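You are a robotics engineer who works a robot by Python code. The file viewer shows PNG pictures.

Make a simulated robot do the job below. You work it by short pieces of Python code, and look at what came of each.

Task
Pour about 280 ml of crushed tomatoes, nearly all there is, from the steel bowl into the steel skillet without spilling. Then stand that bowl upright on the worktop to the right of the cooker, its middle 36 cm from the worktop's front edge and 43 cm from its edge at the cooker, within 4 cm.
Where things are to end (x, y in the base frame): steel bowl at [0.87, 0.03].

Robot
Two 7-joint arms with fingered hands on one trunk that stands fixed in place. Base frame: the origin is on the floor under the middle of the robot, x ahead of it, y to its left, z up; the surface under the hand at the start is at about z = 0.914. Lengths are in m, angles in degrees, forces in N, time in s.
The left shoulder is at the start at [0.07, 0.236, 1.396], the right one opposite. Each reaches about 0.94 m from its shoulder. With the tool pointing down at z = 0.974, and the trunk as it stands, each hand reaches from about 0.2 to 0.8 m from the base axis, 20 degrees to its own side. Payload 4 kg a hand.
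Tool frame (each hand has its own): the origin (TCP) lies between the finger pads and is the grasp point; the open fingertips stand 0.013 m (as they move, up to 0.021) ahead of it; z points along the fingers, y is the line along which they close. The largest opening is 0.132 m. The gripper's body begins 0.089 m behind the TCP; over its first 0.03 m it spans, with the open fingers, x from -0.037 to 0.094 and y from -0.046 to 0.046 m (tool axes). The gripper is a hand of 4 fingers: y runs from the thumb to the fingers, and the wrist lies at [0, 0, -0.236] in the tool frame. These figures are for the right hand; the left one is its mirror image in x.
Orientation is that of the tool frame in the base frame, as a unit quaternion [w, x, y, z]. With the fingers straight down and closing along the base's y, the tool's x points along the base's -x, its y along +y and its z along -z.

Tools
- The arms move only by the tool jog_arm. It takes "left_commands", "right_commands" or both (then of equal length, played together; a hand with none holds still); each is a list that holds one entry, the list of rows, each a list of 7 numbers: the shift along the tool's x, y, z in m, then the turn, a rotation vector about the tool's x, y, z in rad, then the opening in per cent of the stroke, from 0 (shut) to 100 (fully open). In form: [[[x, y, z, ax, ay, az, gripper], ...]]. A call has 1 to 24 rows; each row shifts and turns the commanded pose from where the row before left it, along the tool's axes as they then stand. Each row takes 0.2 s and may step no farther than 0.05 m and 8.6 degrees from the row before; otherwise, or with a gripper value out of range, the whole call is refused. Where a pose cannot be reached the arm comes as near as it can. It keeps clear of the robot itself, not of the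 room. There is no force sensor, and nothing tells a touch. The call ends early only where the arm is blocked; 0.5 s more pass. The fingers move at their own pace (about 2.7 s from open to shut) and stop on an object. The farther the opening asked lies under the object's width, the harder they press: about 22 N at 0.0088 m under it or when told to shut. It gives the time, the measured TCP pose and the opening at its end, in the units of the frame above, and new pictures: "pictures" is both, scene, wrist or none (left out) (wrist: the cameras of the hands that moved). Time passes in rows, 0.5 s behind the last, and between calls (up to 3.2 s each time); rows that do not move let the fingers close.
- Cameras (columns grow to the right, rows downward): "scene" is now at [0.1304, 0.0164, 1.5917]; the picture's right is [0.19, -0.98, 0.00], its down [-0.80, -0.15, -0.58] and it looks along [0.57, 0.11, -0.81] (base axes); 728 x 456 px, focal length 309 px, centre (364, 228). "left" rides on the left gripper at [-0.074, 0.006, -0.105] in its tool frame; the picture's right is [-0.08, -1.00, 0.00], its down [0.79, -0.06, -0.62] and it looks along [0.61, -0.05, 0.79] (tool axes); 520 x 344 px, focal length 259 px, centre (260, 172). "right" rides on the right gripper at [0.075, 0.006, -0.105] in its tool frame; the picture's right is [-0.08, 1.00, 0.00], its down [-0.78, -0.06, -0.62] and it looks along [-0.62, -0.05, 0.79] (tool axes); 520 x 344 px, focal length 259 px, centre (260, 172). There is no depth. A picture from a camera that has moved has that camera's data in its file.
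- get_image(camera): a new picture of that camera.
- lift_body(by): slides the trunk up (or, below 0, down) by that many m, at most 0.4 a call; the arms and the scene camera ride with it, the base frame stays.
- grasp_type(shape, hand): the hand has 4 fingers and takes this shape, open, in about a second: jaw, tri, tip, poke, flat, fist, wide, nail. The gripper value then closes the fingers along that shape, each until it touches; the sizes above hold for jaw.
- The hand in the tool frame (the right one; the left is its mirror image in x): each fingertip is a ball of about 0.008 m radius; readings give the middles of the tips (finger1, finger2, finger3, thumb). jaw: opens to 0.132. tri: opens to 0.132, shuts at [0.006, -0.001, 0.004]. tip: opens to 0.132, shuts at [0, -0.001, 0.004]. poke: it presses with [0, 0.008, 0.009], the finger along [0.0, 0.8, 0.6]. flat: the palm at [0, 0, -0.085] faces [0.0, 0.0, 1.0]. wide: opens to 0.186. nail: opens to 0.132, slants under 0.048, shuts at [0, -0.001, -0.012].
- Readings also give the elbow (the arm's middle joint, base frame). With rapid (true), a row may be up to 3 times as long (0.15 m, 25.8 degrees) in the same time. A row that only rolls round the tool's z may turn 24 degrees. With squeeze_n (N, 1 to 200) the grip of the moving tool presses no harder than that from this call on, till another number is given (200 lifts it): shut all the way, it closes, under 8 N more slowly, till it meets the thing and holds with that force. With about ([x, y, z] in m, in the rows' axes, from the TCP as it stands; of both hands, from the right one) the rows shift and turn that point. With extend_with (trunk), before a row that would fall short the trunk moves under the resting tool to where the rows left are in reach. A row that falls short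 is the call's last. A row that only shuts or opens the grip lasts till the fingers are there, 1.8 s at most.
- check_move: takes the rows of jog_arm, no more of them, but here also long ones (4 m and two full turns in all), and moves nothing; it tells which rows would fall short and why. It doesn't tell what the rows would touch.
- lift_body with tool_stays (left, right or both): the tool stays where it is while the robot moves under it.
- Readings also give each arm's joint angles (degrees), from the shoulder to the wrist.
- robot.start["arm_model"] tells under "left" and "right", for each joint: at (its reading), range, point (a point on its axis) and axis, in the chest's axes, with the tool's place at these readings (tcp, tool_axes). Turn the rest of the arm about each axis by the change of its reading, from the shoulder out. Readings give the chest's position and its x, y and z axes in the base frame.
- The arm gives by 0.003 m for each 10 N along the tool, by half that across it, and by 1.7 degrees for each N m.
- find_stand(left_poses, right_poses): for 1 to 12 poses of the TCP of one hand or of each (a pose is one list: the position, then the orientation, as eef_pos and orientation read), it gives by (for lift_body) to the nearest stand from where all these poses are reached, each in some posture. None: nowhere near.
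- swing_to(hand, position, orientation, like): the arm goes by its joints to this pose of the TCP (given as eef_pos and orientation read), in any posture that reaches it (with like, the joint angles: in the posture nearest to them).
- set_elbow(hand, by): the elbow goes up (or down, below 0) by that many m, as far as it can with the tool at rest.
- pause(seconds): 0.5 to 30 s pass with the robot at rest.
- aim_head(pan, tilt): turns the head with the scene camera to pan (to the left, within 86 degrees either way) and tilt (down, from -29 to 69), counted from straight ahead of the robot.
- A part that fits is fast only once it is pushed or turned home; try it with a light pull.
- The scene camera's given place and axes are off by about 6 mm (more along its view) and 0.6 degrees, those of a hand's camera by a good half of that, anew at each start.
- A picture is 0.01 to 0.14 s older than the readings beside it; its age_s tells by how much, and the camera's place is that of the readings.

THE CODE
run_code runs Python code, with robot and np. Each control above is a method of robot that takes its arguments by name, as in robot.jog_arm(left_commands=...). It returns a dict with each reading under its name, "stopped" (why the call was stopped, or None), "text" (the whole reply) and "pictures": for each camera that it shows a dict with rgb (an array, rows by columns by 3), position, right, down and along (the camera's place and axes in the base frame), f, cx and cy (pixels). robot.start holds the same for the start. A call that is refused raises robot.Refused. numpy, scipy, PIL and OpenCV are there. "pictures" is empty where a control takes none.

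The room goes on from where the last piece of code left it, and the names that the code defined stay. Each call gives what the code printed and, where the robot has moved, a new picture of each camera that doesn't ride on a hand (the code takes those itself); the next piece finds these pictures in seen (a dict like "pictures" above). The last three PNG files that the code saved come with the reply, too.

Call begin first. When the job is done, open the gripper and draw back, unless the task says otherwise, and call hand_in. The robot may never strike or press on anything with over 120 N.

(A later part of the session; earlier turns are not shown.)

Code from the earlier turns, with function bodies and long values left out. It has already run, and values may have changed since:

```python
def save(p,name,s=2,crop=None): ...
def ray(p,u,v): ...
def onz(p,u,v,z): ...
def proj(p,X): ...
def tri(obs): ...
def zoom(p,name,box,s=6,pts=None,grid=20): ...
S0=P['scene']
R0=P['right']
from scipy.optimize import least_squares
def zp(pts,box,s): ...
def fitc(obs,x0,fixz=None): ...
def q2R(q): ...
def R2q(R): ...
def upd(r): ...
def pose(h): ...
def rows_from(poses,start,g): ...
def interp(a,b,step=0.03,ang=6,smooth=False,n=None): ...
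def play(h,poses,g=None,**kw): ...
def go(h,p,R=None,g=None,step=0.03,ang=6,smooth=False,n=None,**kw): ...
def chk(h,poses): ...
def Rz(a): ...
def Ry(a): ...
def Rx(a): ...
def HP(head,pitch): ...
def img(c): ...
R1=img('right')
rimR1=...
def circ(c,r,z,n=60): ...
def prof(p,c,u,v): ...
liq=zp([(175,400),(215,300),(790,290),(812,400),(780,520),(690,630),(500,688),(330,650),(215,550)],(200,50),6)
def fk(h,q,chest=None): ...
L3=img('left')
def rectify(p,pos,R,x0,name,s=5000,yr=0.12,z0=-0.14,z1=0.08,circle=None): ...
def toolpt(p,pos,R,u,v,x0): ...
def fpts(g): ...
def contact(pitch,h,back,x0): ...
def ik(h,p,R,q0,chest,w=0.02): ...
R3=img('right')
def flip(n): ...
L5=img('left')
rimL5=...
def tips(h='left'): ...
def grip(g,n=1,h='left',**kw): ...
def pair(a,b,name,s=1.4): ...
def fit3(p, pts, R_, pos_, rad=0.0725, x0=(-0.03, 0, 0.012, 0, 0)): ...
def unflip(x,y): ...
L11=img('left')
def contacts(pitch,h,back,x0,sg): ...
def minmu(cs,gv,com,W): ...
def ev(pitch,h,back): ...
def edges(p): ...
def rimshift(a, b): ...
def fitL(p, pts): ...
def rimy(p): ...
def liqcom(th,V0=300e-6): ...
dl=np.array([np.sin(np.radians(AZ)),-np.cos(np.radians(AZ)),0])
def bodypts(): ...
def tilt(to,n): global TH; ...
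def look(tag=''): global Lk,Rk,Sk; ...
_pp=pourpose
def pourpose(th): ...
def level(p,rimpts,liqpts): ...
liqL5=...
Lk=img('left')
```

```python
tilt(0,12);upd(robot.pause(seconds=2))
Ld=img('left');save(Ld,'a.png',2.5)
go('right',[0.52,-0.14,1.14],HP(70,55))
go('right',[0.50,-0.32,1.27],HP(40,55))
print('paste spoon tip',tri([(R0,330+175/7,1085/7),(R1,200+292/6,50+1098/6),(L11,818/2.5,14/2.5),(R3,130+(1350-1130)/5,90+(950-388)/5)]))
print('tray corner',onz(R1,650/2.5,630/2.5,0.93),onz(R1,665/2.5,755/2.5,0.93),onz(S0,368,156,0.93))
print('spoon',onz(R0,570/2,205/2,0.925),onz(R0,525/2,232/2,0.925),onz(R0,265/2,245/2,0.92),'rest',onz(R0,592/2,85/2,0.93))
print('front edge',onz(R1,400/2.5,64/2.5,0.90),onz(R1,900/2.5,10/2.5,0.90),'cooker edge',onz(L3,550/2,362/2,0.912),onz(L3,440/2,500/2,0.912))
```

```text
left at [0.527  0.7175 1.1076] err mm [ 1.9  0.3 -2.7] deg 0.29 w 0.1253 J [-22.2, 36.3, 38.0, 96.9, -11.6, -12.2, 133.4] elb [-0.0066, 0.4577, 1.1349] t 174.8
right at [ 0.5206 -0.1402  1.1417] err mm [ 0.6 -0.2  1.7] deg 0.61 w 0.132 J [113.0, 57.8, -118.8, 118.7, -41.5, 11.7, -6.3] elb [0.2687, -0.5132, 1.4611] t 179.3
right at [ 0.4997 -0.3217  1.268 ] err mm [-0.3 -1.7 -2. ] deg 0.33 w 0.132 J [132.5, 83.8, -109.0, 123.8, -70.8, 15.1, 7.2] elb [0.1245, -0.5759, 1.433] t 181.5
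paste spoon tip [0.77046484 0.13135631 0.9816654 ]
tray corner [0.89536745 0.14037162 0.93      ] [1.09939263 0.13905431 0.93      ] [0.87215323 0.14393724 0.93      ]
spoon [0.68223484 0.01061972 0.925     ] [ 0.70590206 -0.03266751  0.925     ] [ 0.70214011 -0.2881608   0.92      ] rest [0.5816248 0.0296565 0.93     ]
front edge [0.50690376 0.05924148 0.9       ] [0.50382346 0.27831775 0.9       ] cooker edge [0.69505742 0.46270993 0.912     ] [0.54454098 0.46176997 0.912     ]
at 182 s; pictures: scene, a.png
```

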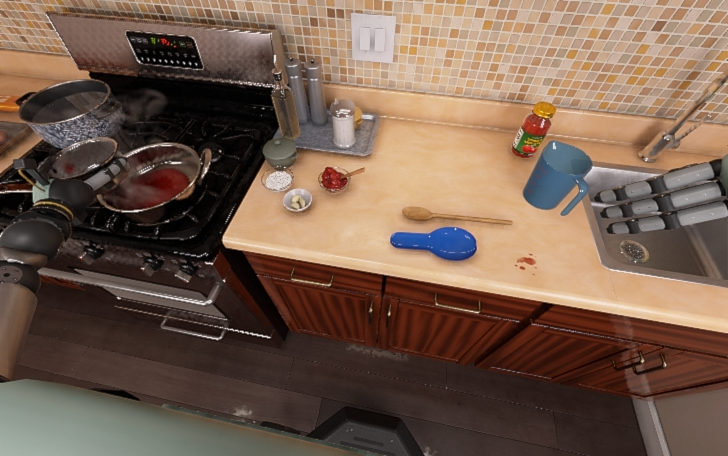

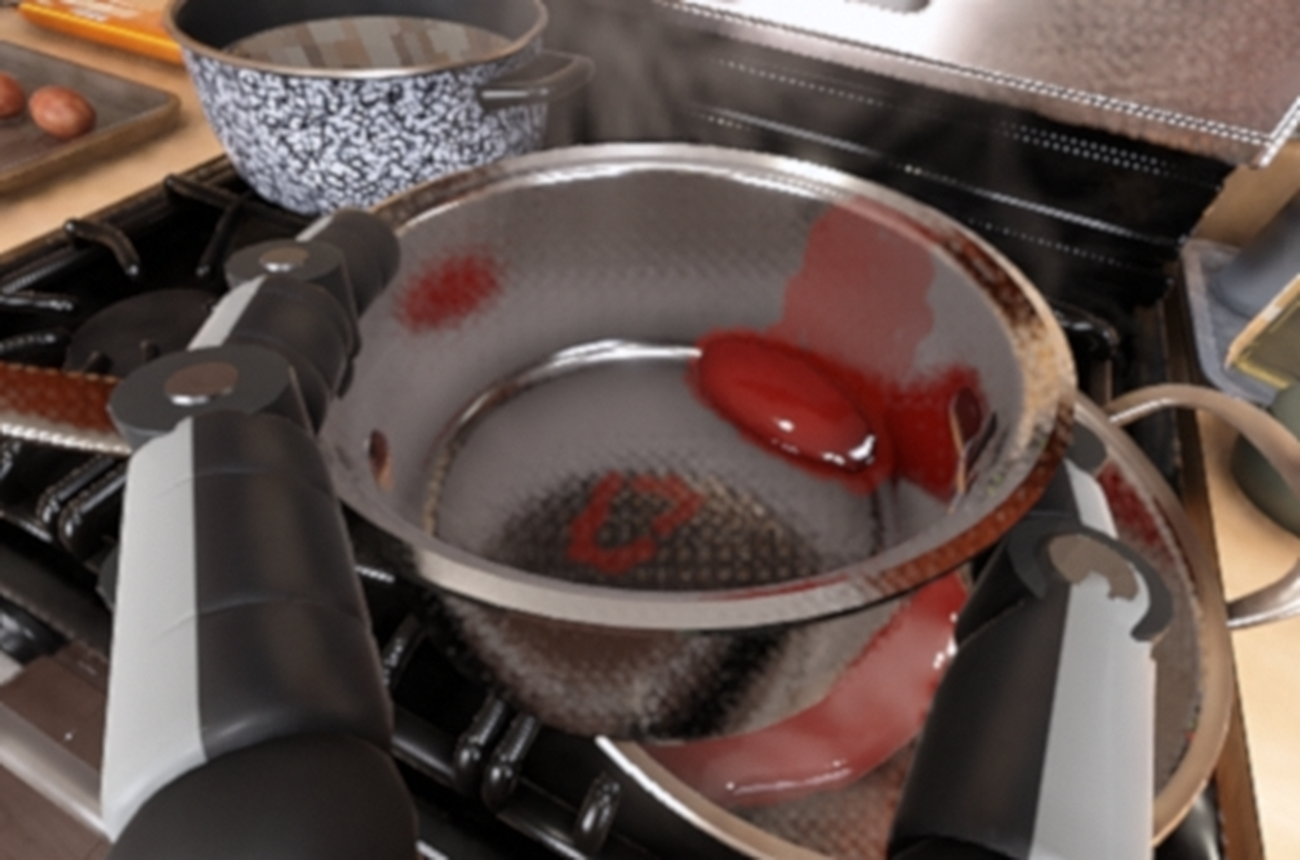

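```python
rimLd=zp([(375,208),(450,172),(540,150),(640,141),(770,154),(900,195),(1000,255),(1062,330),(1076,400),(1045,490),(960,570),(840,616),(690,632),(540,618),(420,578),(345,505)],(0,0),2.5)
c,n=fitL(Ld,rimLd)
go('left',[0.56,0.42,1.13],HP(8,8),smooth=True,n=20)
go('left',[0.64,0.08,1.12],HP(-5,8),smooth=True,n=22)
r=upd(robot.lift_body(by=-0.1,tool_stays='left'));print(r['text'])
Le=img('left');save(Le,'a.png',2.5)
```

```text
rim c tool [-0.0155 -0.0025  0.011 ] axis tool: side 2.4 fwd -7.0 mid [ 0.0192 -0.004   0.0153] | base c [0.5411 0.7212 1.1248] axis [0.022 0.06  0.998] res 0.0013
left at [0.5598 0.418  1.1314] err mm [-0.2 -2.   1.4] deg 0.07 w 0.1234 J [-23.3, 23.3, 17.1, 126.1, -3.9, -25.4, 119.2] elb [-0.029, 0.3833, 1.0909] t 186.6
left at [0.6409 0.0809 1.12  ] err mm [0.9 0.9 0. ] deg 0.39 w 0.1234 J [-4.0, -4.8, -21.9, 114.3, 19.4, -27.2, 77.1] elb [0.0728, 0.1945, 1.0516] t 191.3
t: 193.0
left_eef_pos: [0.6405, 0.0823, 1.1199]
left_orientation: [0.657, 0.033, 0.753, -0.03]
left_grip_width: 0.1234
left_shape: wide
left_fingertips: [[-0.0229, 0.0594, 0.0096], [0.0002, 0.0694, 0.0038], [0.023, 0.0665, 0.0054], [0.0002, -0.072, 0.0043]]
left_joint angles: [-0.1, -7.6, -22.8, 120.8, 23.5, -37.0, 70.6]
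left_elbow: [0.0991, 0.1768, 0.9881]
left hand out of reach, approached as far as the arm can: row 1
right_eef_pos: [0.4996, -0.3225, 1.2051]
right_orientation: [0.284, -0.324, 0.897, 0.104]
right_grip_width: 0.132
right_shape: jaw
right_fingertips: [[0.0226, 0.0747, 0.0053], [0.0, 0.0734, 0.0042], [-0.0228, 0.0745, 0.005], [-0.0006, -0.0748, 0.0038]]
right_joint angles: [137.4, 83.6, -114.1, 124.0, -70.2, 15.2, 7.5]
right_elbow: [0.1202, -0.5803, 1.3744]
trunk travel left (down, up): [-0.812, 0.128]
chest position: [0.0037, -0.0016, 1.3306]
chest axes: [[1.0, 0.0, -0.0025], [0.0, 1.0, 0.0016], [0.0025, -0.0016, 1.0]]
head pan, tilt: [10.8, 54.2]
at 193 s; pictures: scene, a.png
```

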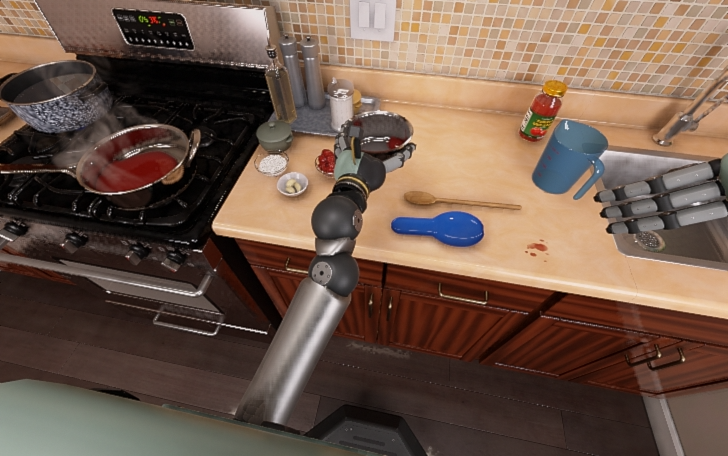

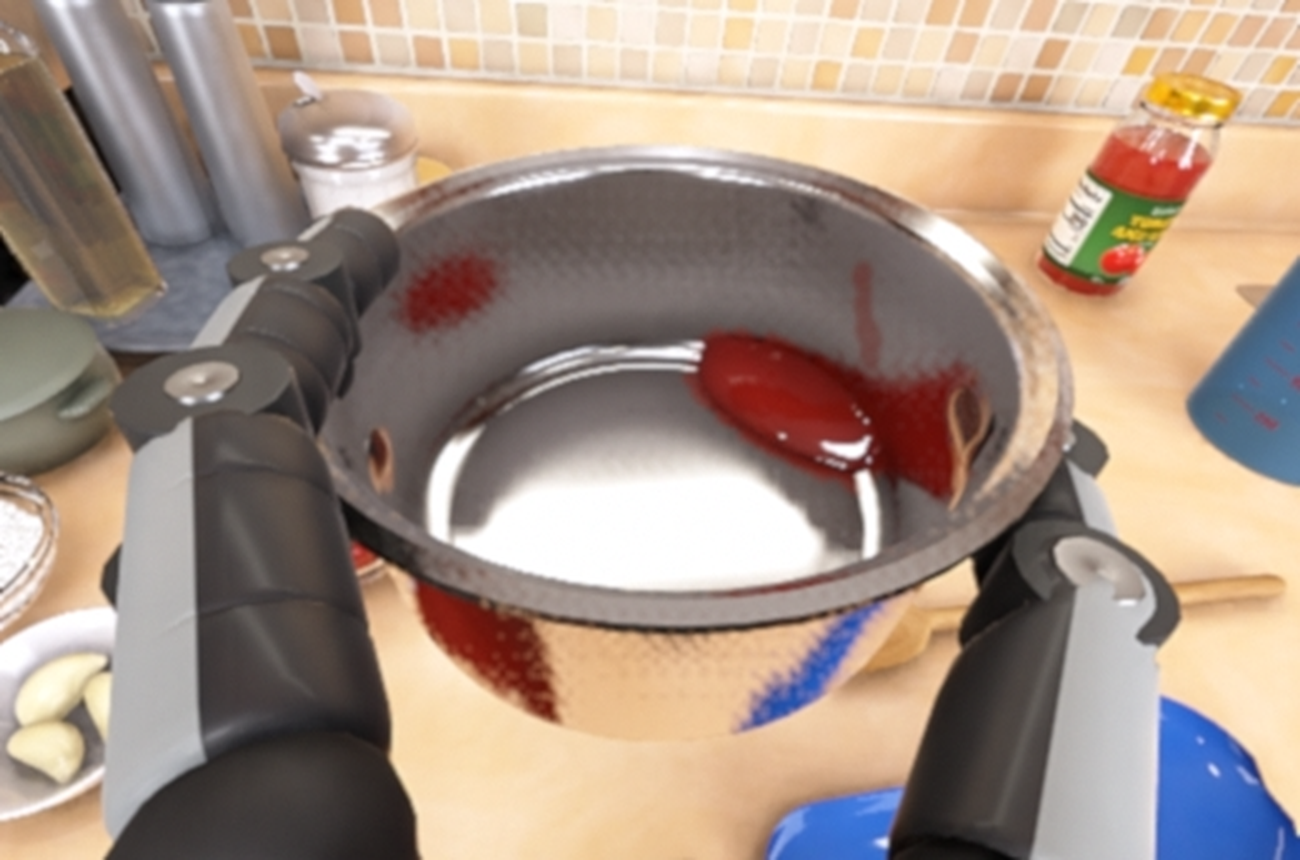

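```python
Rp=Rz(-3)@Rx(1.5)@HP(0,8.5)
TG=np.array([0.868,0.024])
mid=np.array([0.019,-0.001,0.0145])
pp=np.r_[TG-(Rp@mid)[:2],0.963];print(pp)
r=chk('left',[(np.array([0.74,0.035,1.08]),Rp),(pp+[0,0,0.10],Rp),(pp+[0,0,0.04],Rp),(pp+[0,0,-0.005],Rp)])
if 'every row is in reach' in r['text']:
    go('right',[0.50,-0.22,1.12],HP(45,55))
    go('right',[0.51,-0.21,1.02],HP(45,55))
    go('left',pp+[-0.02,0,0.11],Rp,smooth=True,n=16)
    go('left',pp+[0,0,0.04],Rp,smooth=True,n=10)
    Rk=img('right');zoom(Rk,'a.png',(110,110,420,290),4.5);flip('a.png')
    Lk=img('left');save(Lk,'b.png',2)
```

```text
[0.85650709 0.02505459 0.963     ]
every row is in reach
left fingertips at the last pose, as now bent (base frame): [[0.872, 0.083, 0.981], [0.864, 0.095, 0.959], [0.861, 0.093, 0.936], [0.857, -0.046, 0.955]]
right at [ 0.5014 -0.2181  1.1199] err mm [ 1.4  1.9 -0.1] deg 0.37 w 0.132 J [122.5, 72.7, -117.3, 131.5, -52.7, 1.1, 15.3] elb [0.1859, -0.5573, 1.3894] t 195.1
right at [ 0.5102 -0.2095  1.0203] err mm [0.2 0.5 0.3] deg 0.41 w 0.132 J [106.0, 69.5, -120.2, 126.7, -39.5, -9.2, 5.5] elb [0.2178, -0.5512, 1.3569] t 196.5
left at [0.8367 0.0253 1.0725] err mm [ 0.2  0.2 -0.5] deg 0.4 w 0.1234 J [30.7, -11.2, -21.4, 71.2, 21.9, -21.8, 85.3] elb [0.2682, 0.1561, 1.0521] t 200.6
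left at [0.8565 0.0255 0.9998] err mm [-0.   0.4 -3.2] deg 0.34 w 0.1234 J [34.1, -11.9, -20.6, 54.3, 20.7, -9.4, 90.6] elb [0.2841, 0.1512, 1.0672] t 203.0
at 203 s; pictures: scene, a.png, b.png
```

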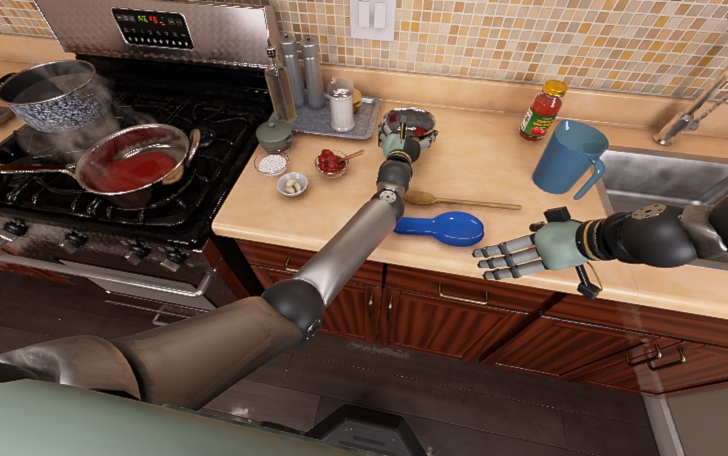

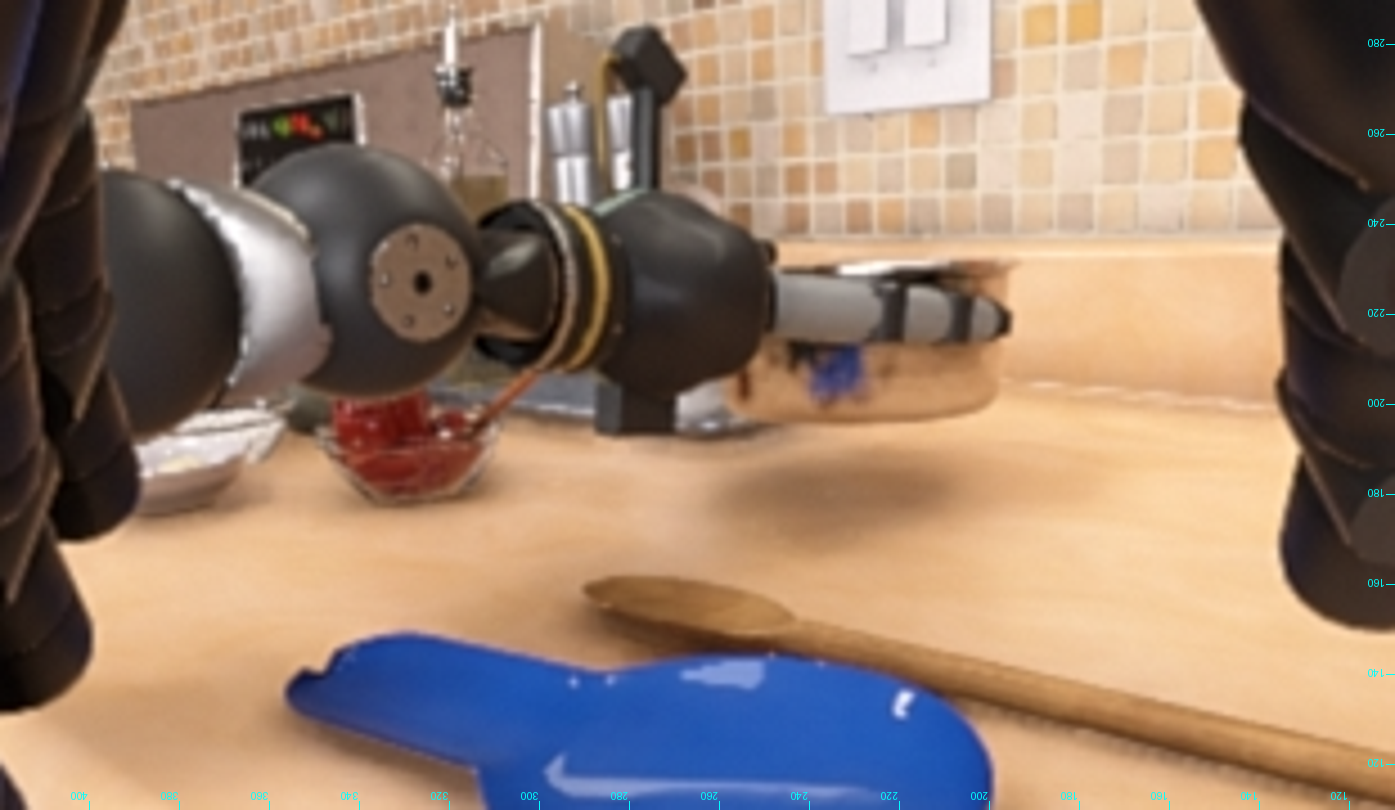

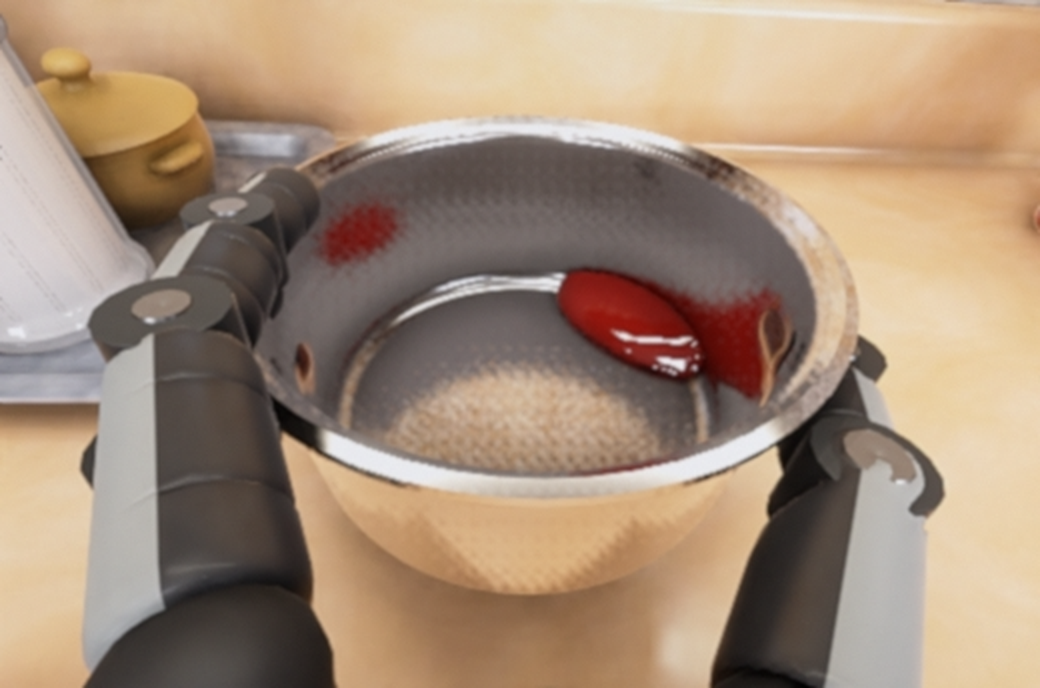

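```python
go('left',pp+[0,0,0.010],Rp,smooth=True,n=8)
La=img('left')
go('left',pp+[0,0,0.003],Rp,n=4)
Lb=img('left')
go('left',pp+[0,0,-0.001],Rp,n=4)
Lc=img('left');print(rimy(La),rimy(Lb),rimy(Lc))
pair(La,Lc,'b.png')
Rk=img('right');zoom(Rk,'a.png',(170,130,340,240),8);flip('a.png')
```

```text
left at [0.8571 0.0247 0.9737] err mm [ 0.6 -0.4  0.7] deg 0.23 w 0.1234 J [35.1, -12.6, -19.9, 48.0, 20.4, -4.0, 91.8] elb [0.2867, 0.1523, 1.0716] t 204.8
left at [0.8555 0.0277 0.9664] err mm [-1.   2.6  0.4] deg 0.23 w 0.1234 J [34.9, -12.6, -19.7, 46.9, 20.2, -2.7, 92.0] elb [0.2842, 0.1481, 1.0752] t 206.1
left at [0.8568 0.0241 0.9636] err mm [ 0.3 -1.   1.6] deg 0.35 w 0.1234 J [35.6, -12.8, -19.6, 45.1, 19.7, -1.7, 92.2] elb [0.2924, 0.1481, 1.076] t 207.3
237.83 237.79 242.07
at 207 s; pictures: scene, b.png, a.png
```

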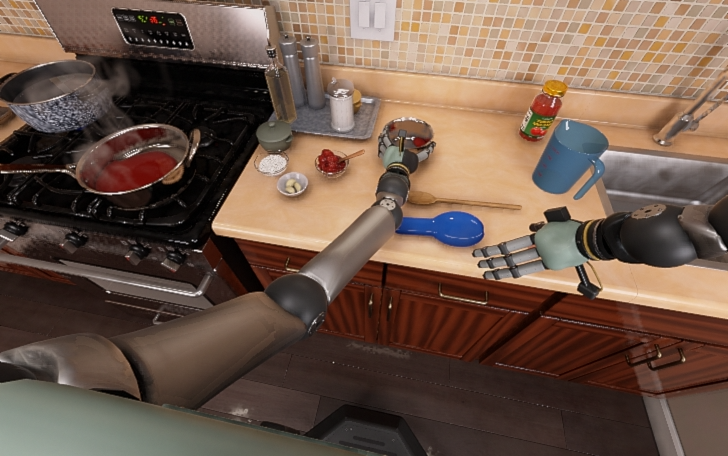

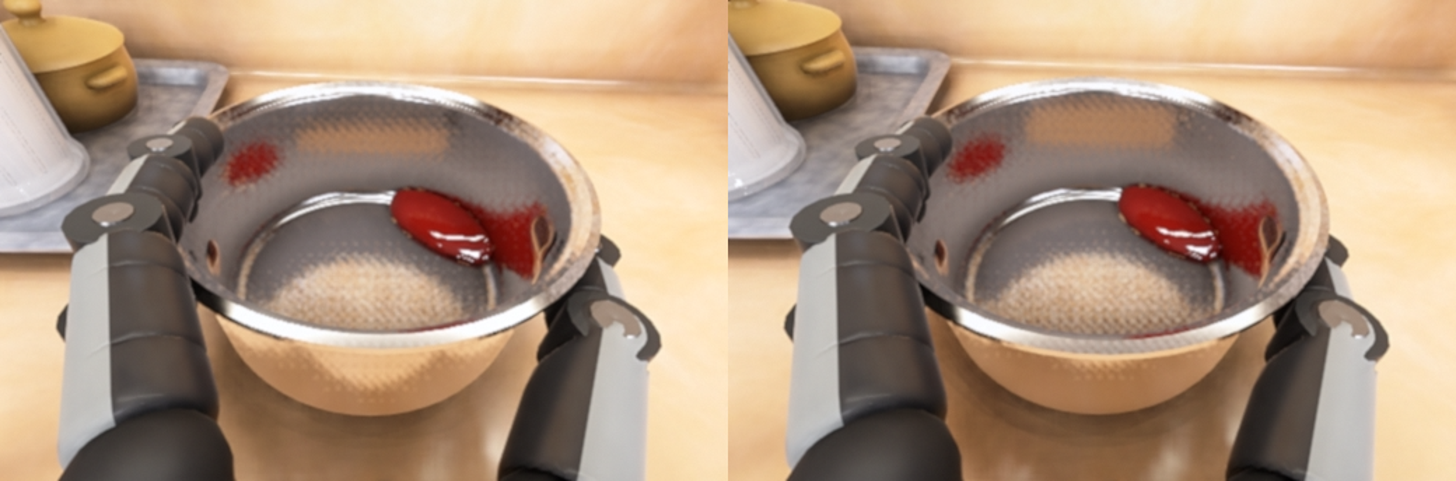

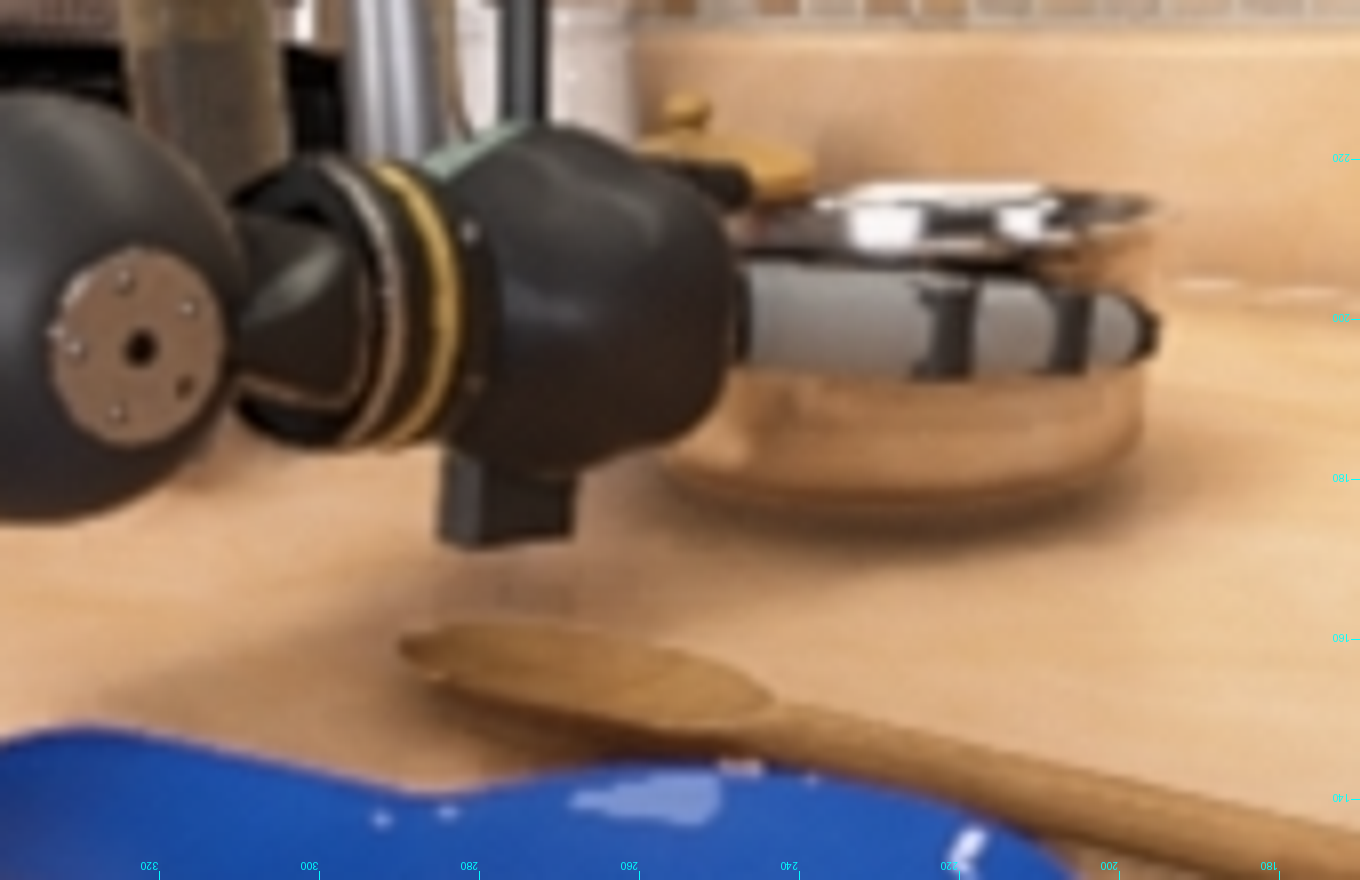

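```python
upd(robot.jog_arm(left_commands=[[[0.0015,0,0,0,0,0,0]]]))
grip(0,3,squeeze_n=3)
grip(76);grip(86)
print(tips().round(3))
Lk=img('left');save(Lk,'b.png',2.5)
Rk=img('right');zoom(Rk,'a.png',(170,130,340,240),8);flip('a.png')
```

```text
0 w 0.1253 [[-0.0232, 0.0626, 0.009], [0.0002, 0.0694, 0.0038], [0.0234, 0.0677, 0.0033], [0.0002, -0.0746, 0.0038]] [0.856, 0.0231, 0.9617]
76 w 0.1427 [[-0.0237, 0.0815, 0.0017], [0.0006, 0.0793, 0.0025], [0.0222, 0.0787, 0.0028], [-0.0001, -0.0809, 0.0003]] [0.8567, 0.024, 0.9619]
86 w 0.1601 [[-0.0224, 0.0876, -0.0038], [0.0002, 0.0884, -0.003], [0.0232, 0.0878, -0.0028], [-0.0003, -0.0906, -0.0063]] [0.8567, 0.0237, 0.962]
[[ 0.861  0.111  0.987]
 [ 0.859  0.112  0.965]
 [ 0.856  0.112  0.942]
 [ 0.845 -0.066  0.961]]
at 212 s; pictures: scene, b.png, a.png
```

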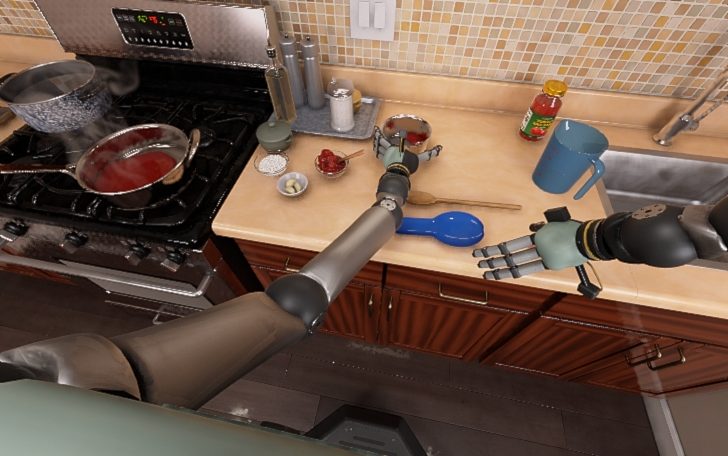

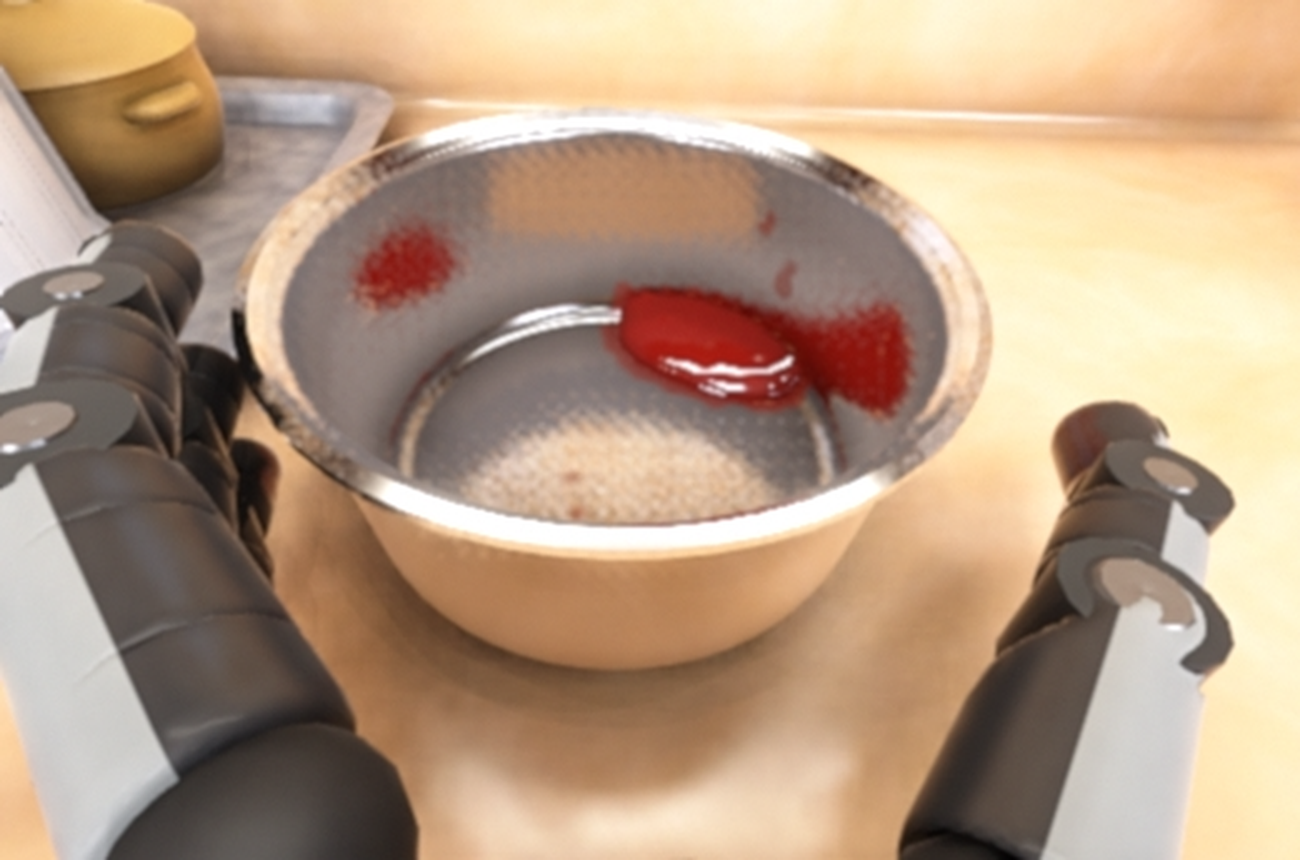

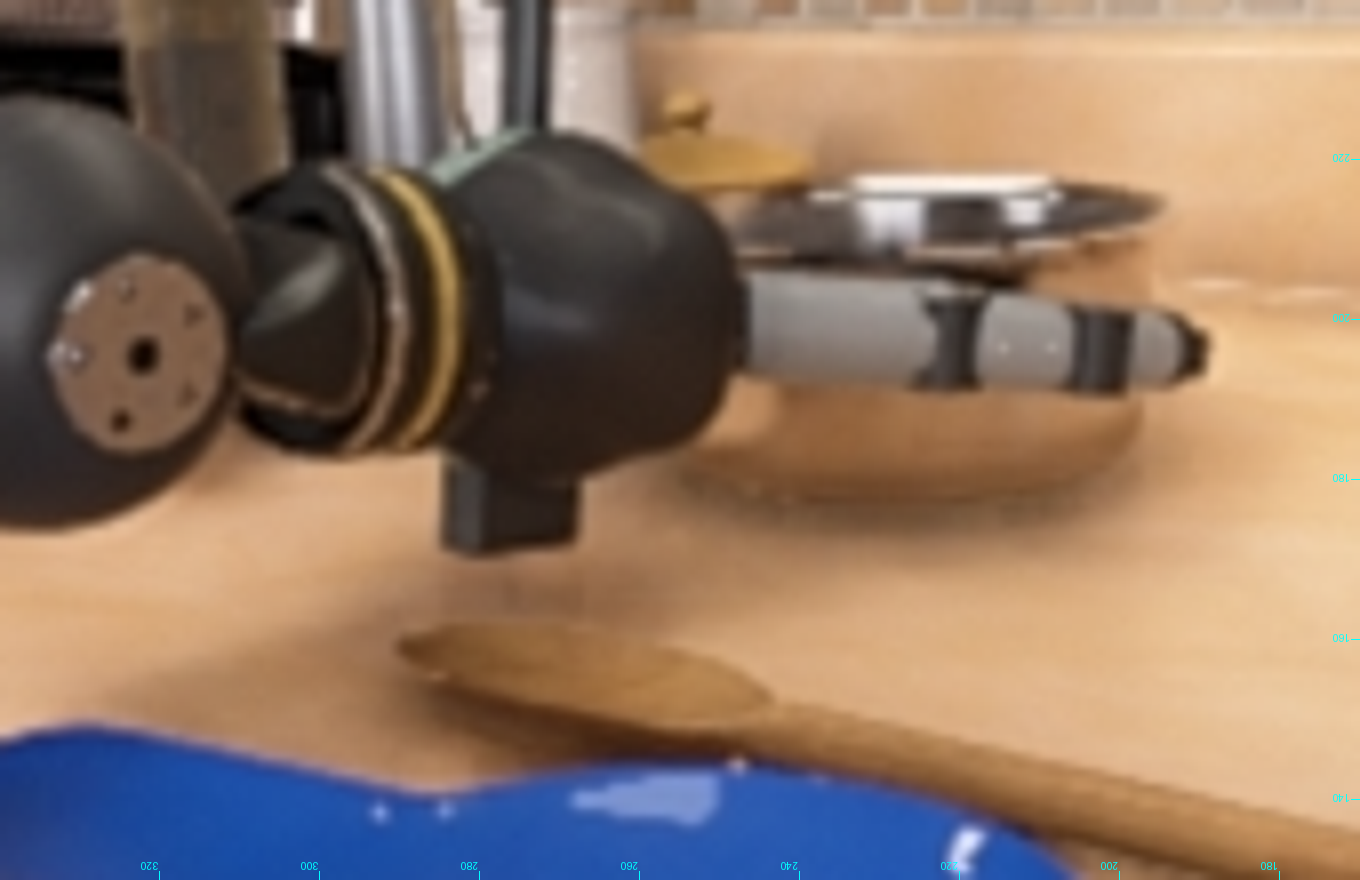

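```python
p,R=pose('left')
play('left',[(p+[-0.007,0.001,0.002],R),(p+[-0.014,0.002,0.006],R),(p+[-0.021,0.002,0.016],R),(p+[-0.027,0.002,0.032],R),(p+[-0.032,0.002,0.055],R),(p+[-0.037,0.002,0.08],R),(p+[-0.045,0.002,0.105],R),(p+[-0.055,0.004,0.125],R)])
go('left',[0.76,0.04,1.12],HP(-3,15),g=100)
Lf=img('left');save(Lf,'a.png',2.5)
go('right',[0.48,-0.28,1.14],HP(40,55))
r=upd(robot.lift_body(by=0.06))
go('left',[0.62,0.35,1.22],HP(15,25))
go('left',[0.58,0.58,1.22],HP(35,28))
Lg=img('left');save(Lg,'b.png',2.5)
```

```text
left at [0.8037 0.0275 1.0854] err mm [ 2.  -0.2 -1.6] deg 0.13 w 0.1602 J [25.8, -9.7, -24.1, 81.4, 24.8, -26.3, 82.6] elb [0.2457, 0.1663, 1.0377] t 214.1
left at [0.7586 0.0397 1.1198] err mm [-1.4 -0.3 -0.2] deg 0.47 w 0.1858 J [24.6, -7.5, -27.9, 95.5, 33.5, -44.4, 77.8] elb [0.2366, 0.174, 1.0343] t 215.1
right at [ 0.4763 -0.2765  1.1414] err mm [-3.7  3.5  1.4] deg 0.73 w 0.132 J [121.2, 84.7, -107.5, 134.6, -63.2, 3.7, 13.3] elb [0.1287, -0.578, 1.3572] t 216.6
left at [0.6208 0.3499 1.2175] err mm [ 0.8 -0.1 -2.5] deg 0.8 w 0.1851 J [13.2, 8.1, -1.9, 129.5, 41.7, -76.1, 63.3] elb [0.1788, 0.2814, 1.0649] t 220.7
left at [0.581  0.5808 1.2196] err mm [ 1.   0.8 -0.4] deg 0.73 w 0.1851 J [21.2, 9.3, 25.6, 118.3, 37.4, -76.6, 56.1] elb [0.221, 0.3052, 1.0838] t 222.8
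at 223 s; pictures: scene, a.png, b.png
```

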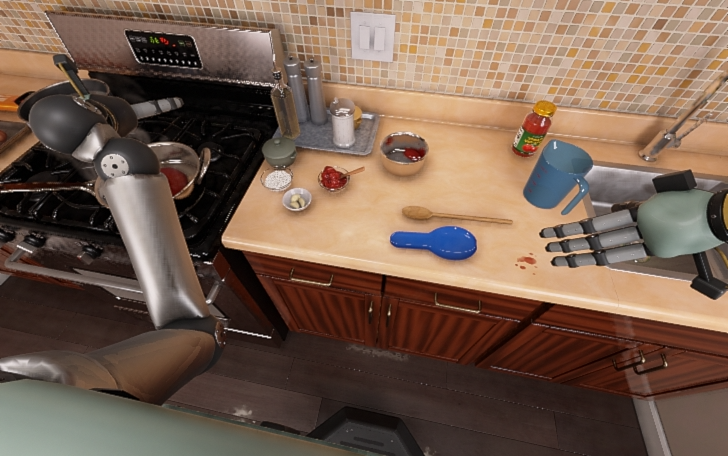

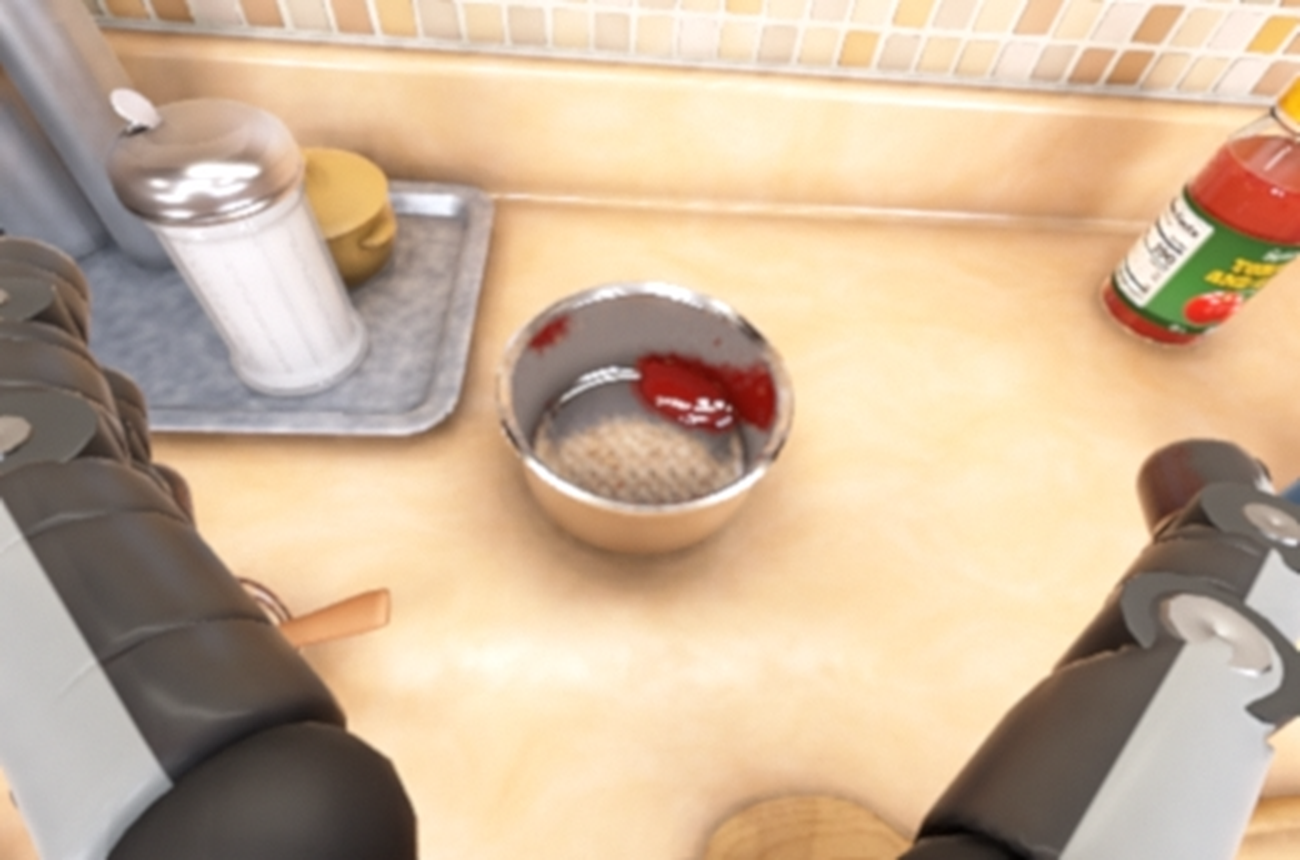

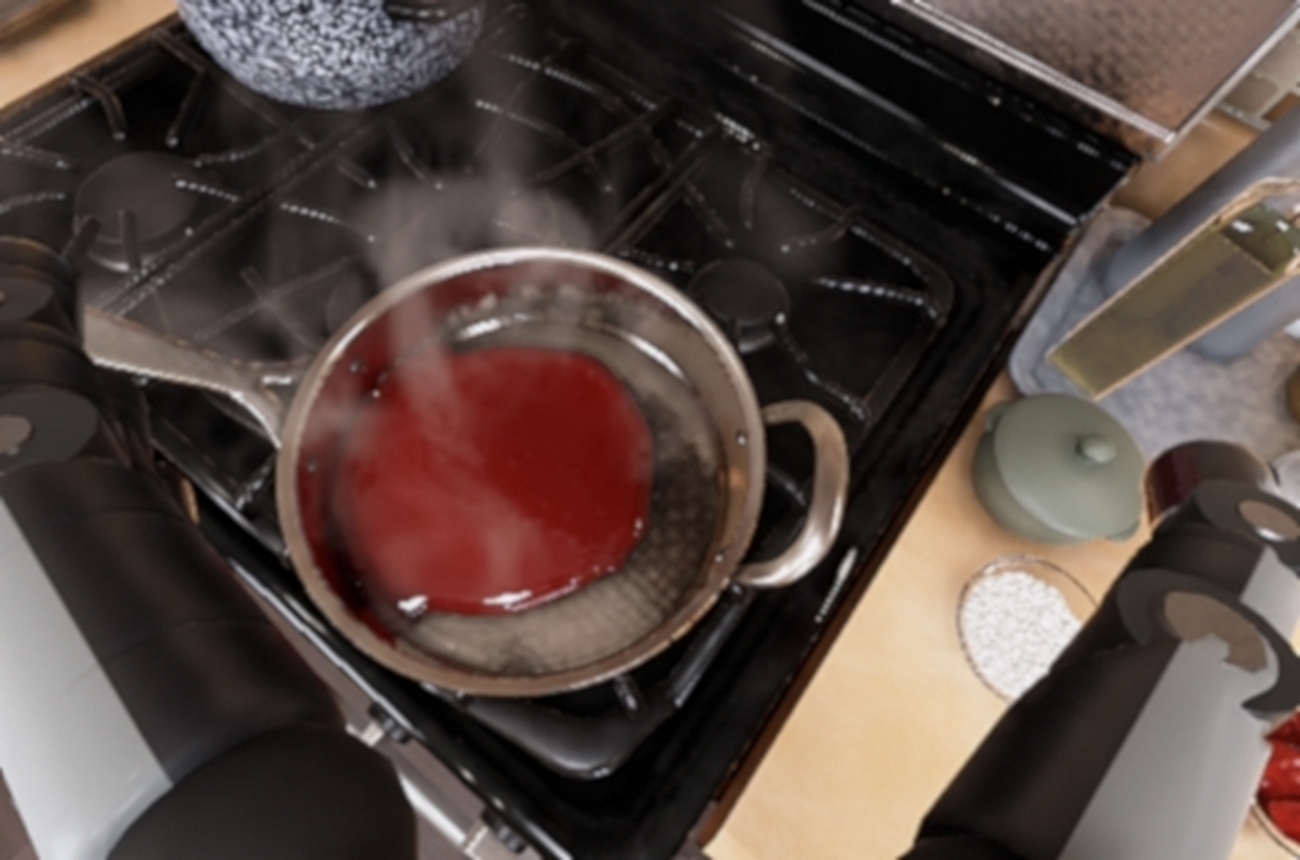

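```python
rimLf=zp([(497,385),(515,335),(570,296),(640,281),(715,295),(772,340),(795,400),(775,460),(720,503),(645,517),(570,500),(515,448)],(0,0),2.5)
x,e=fitc([(Lf,rimLf)],[0.87,0.03,0.98,0.07],0.979);print('bowl',x[[0,1,3]],e,'from front',x[0]-0.505,'from cooker edge',0.462-x[1])
print('pan',fitc([(Lg,zp([(277,470),(310,370),(410,280),(540,247),(660,280),(740,370),(766,470),(735,585),(640,665),(520,697),(400,675),(310,590)],(0,0),2.5))],[0.6,0.67,1.014,0.13],1.014))
r=chk('left',[(np.array([0.47,0.52,1.16]),HP(25,30))])
if 'every row is in reach' in r['text']: go('left',[0.47,0.52,1.16],HP(25,30))
upd(robot.pause(seconds=2))
S9=img('scene');pair(S0,S9,'a.png',1.2)
```

```text
bowl [0.88505054 0.02693758 0.07341635] 0.002136618146956981 from front 0.380050535187465 from cooker edge 0.43506241738225915
pan (array([0.61146339, 0.67148514, 1.014     , 0.12738777]), np.float64(0.002789003254926828))
every row is in reach
left fingertips at the last pose, as now bent (base frame): [[0.426, 0.613, 1.19], [0.416, 0.609, 1.169], [0.406, 0.604, 1.149], [0.499, 0.421, 1.172]]
left at [0.4664 0.5222 1.1629] err mm [-3.6  2.2  2.9] deg 0.29 w 0.1851 J [22.6, -10.8, 41.7, 136.9, 67.9, -88.9, -3.3] elb [0.2237, 0.1894, 1.0815] t 225.2
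at 227 s; pictures: scene, a.png
```

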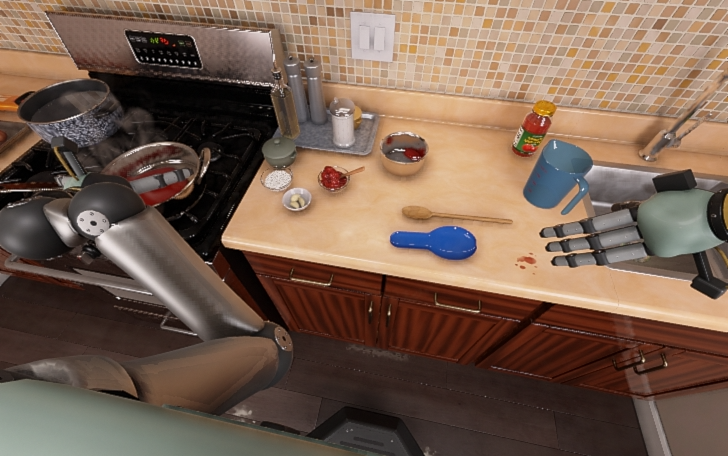

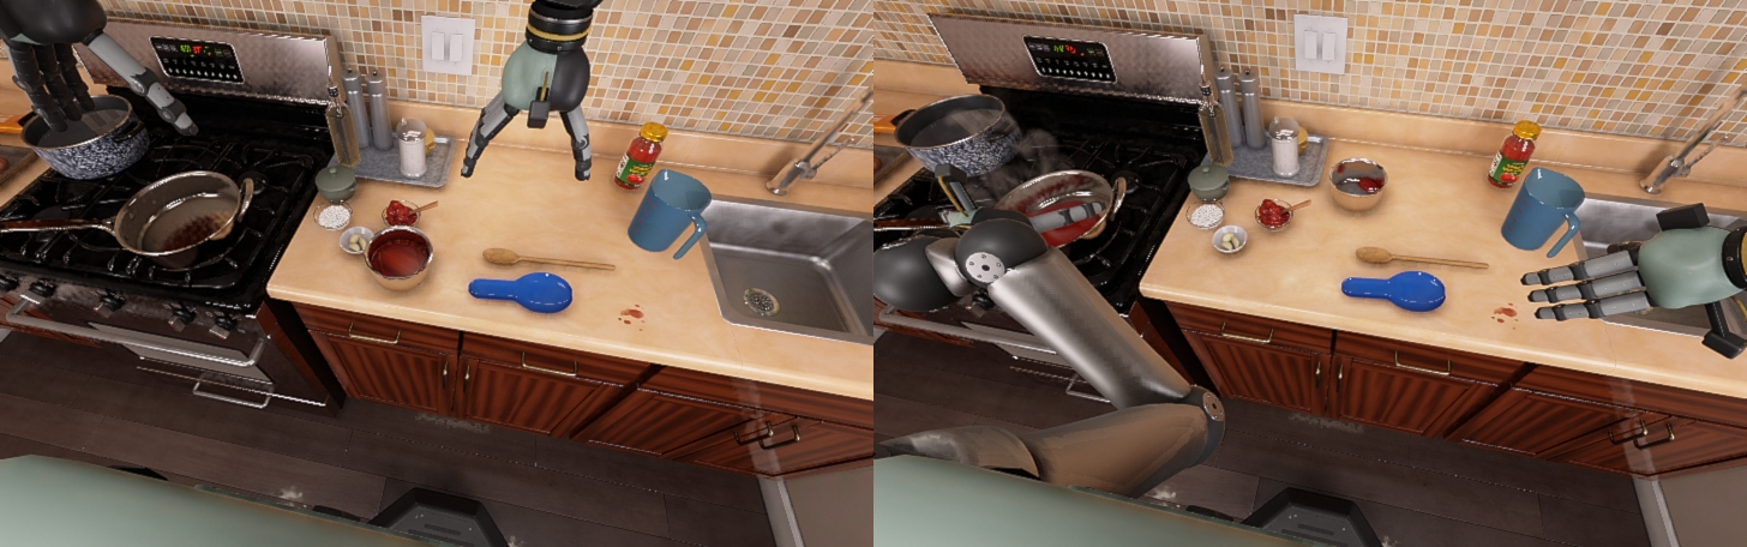

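```python
r=upd(robot.lift_body(by=0.055));print(r['left_eef_pos'],r['right_eef_pos'],r['left_grip_width'],r['right_grip_width'])
```

```text
[0.469, 0.5212, 1.2178] [0.477, -0.2781, 1.2542] 0.1851 0.132
at 228 s; pictures: scene
```

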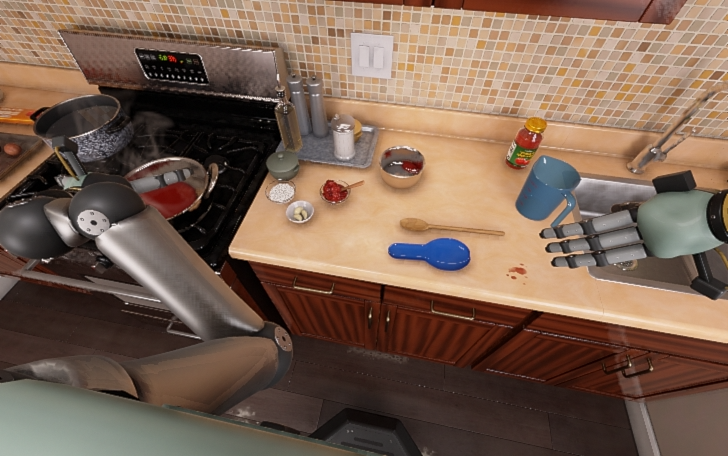

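Request:
hand_in()

```text
Handed in.
```

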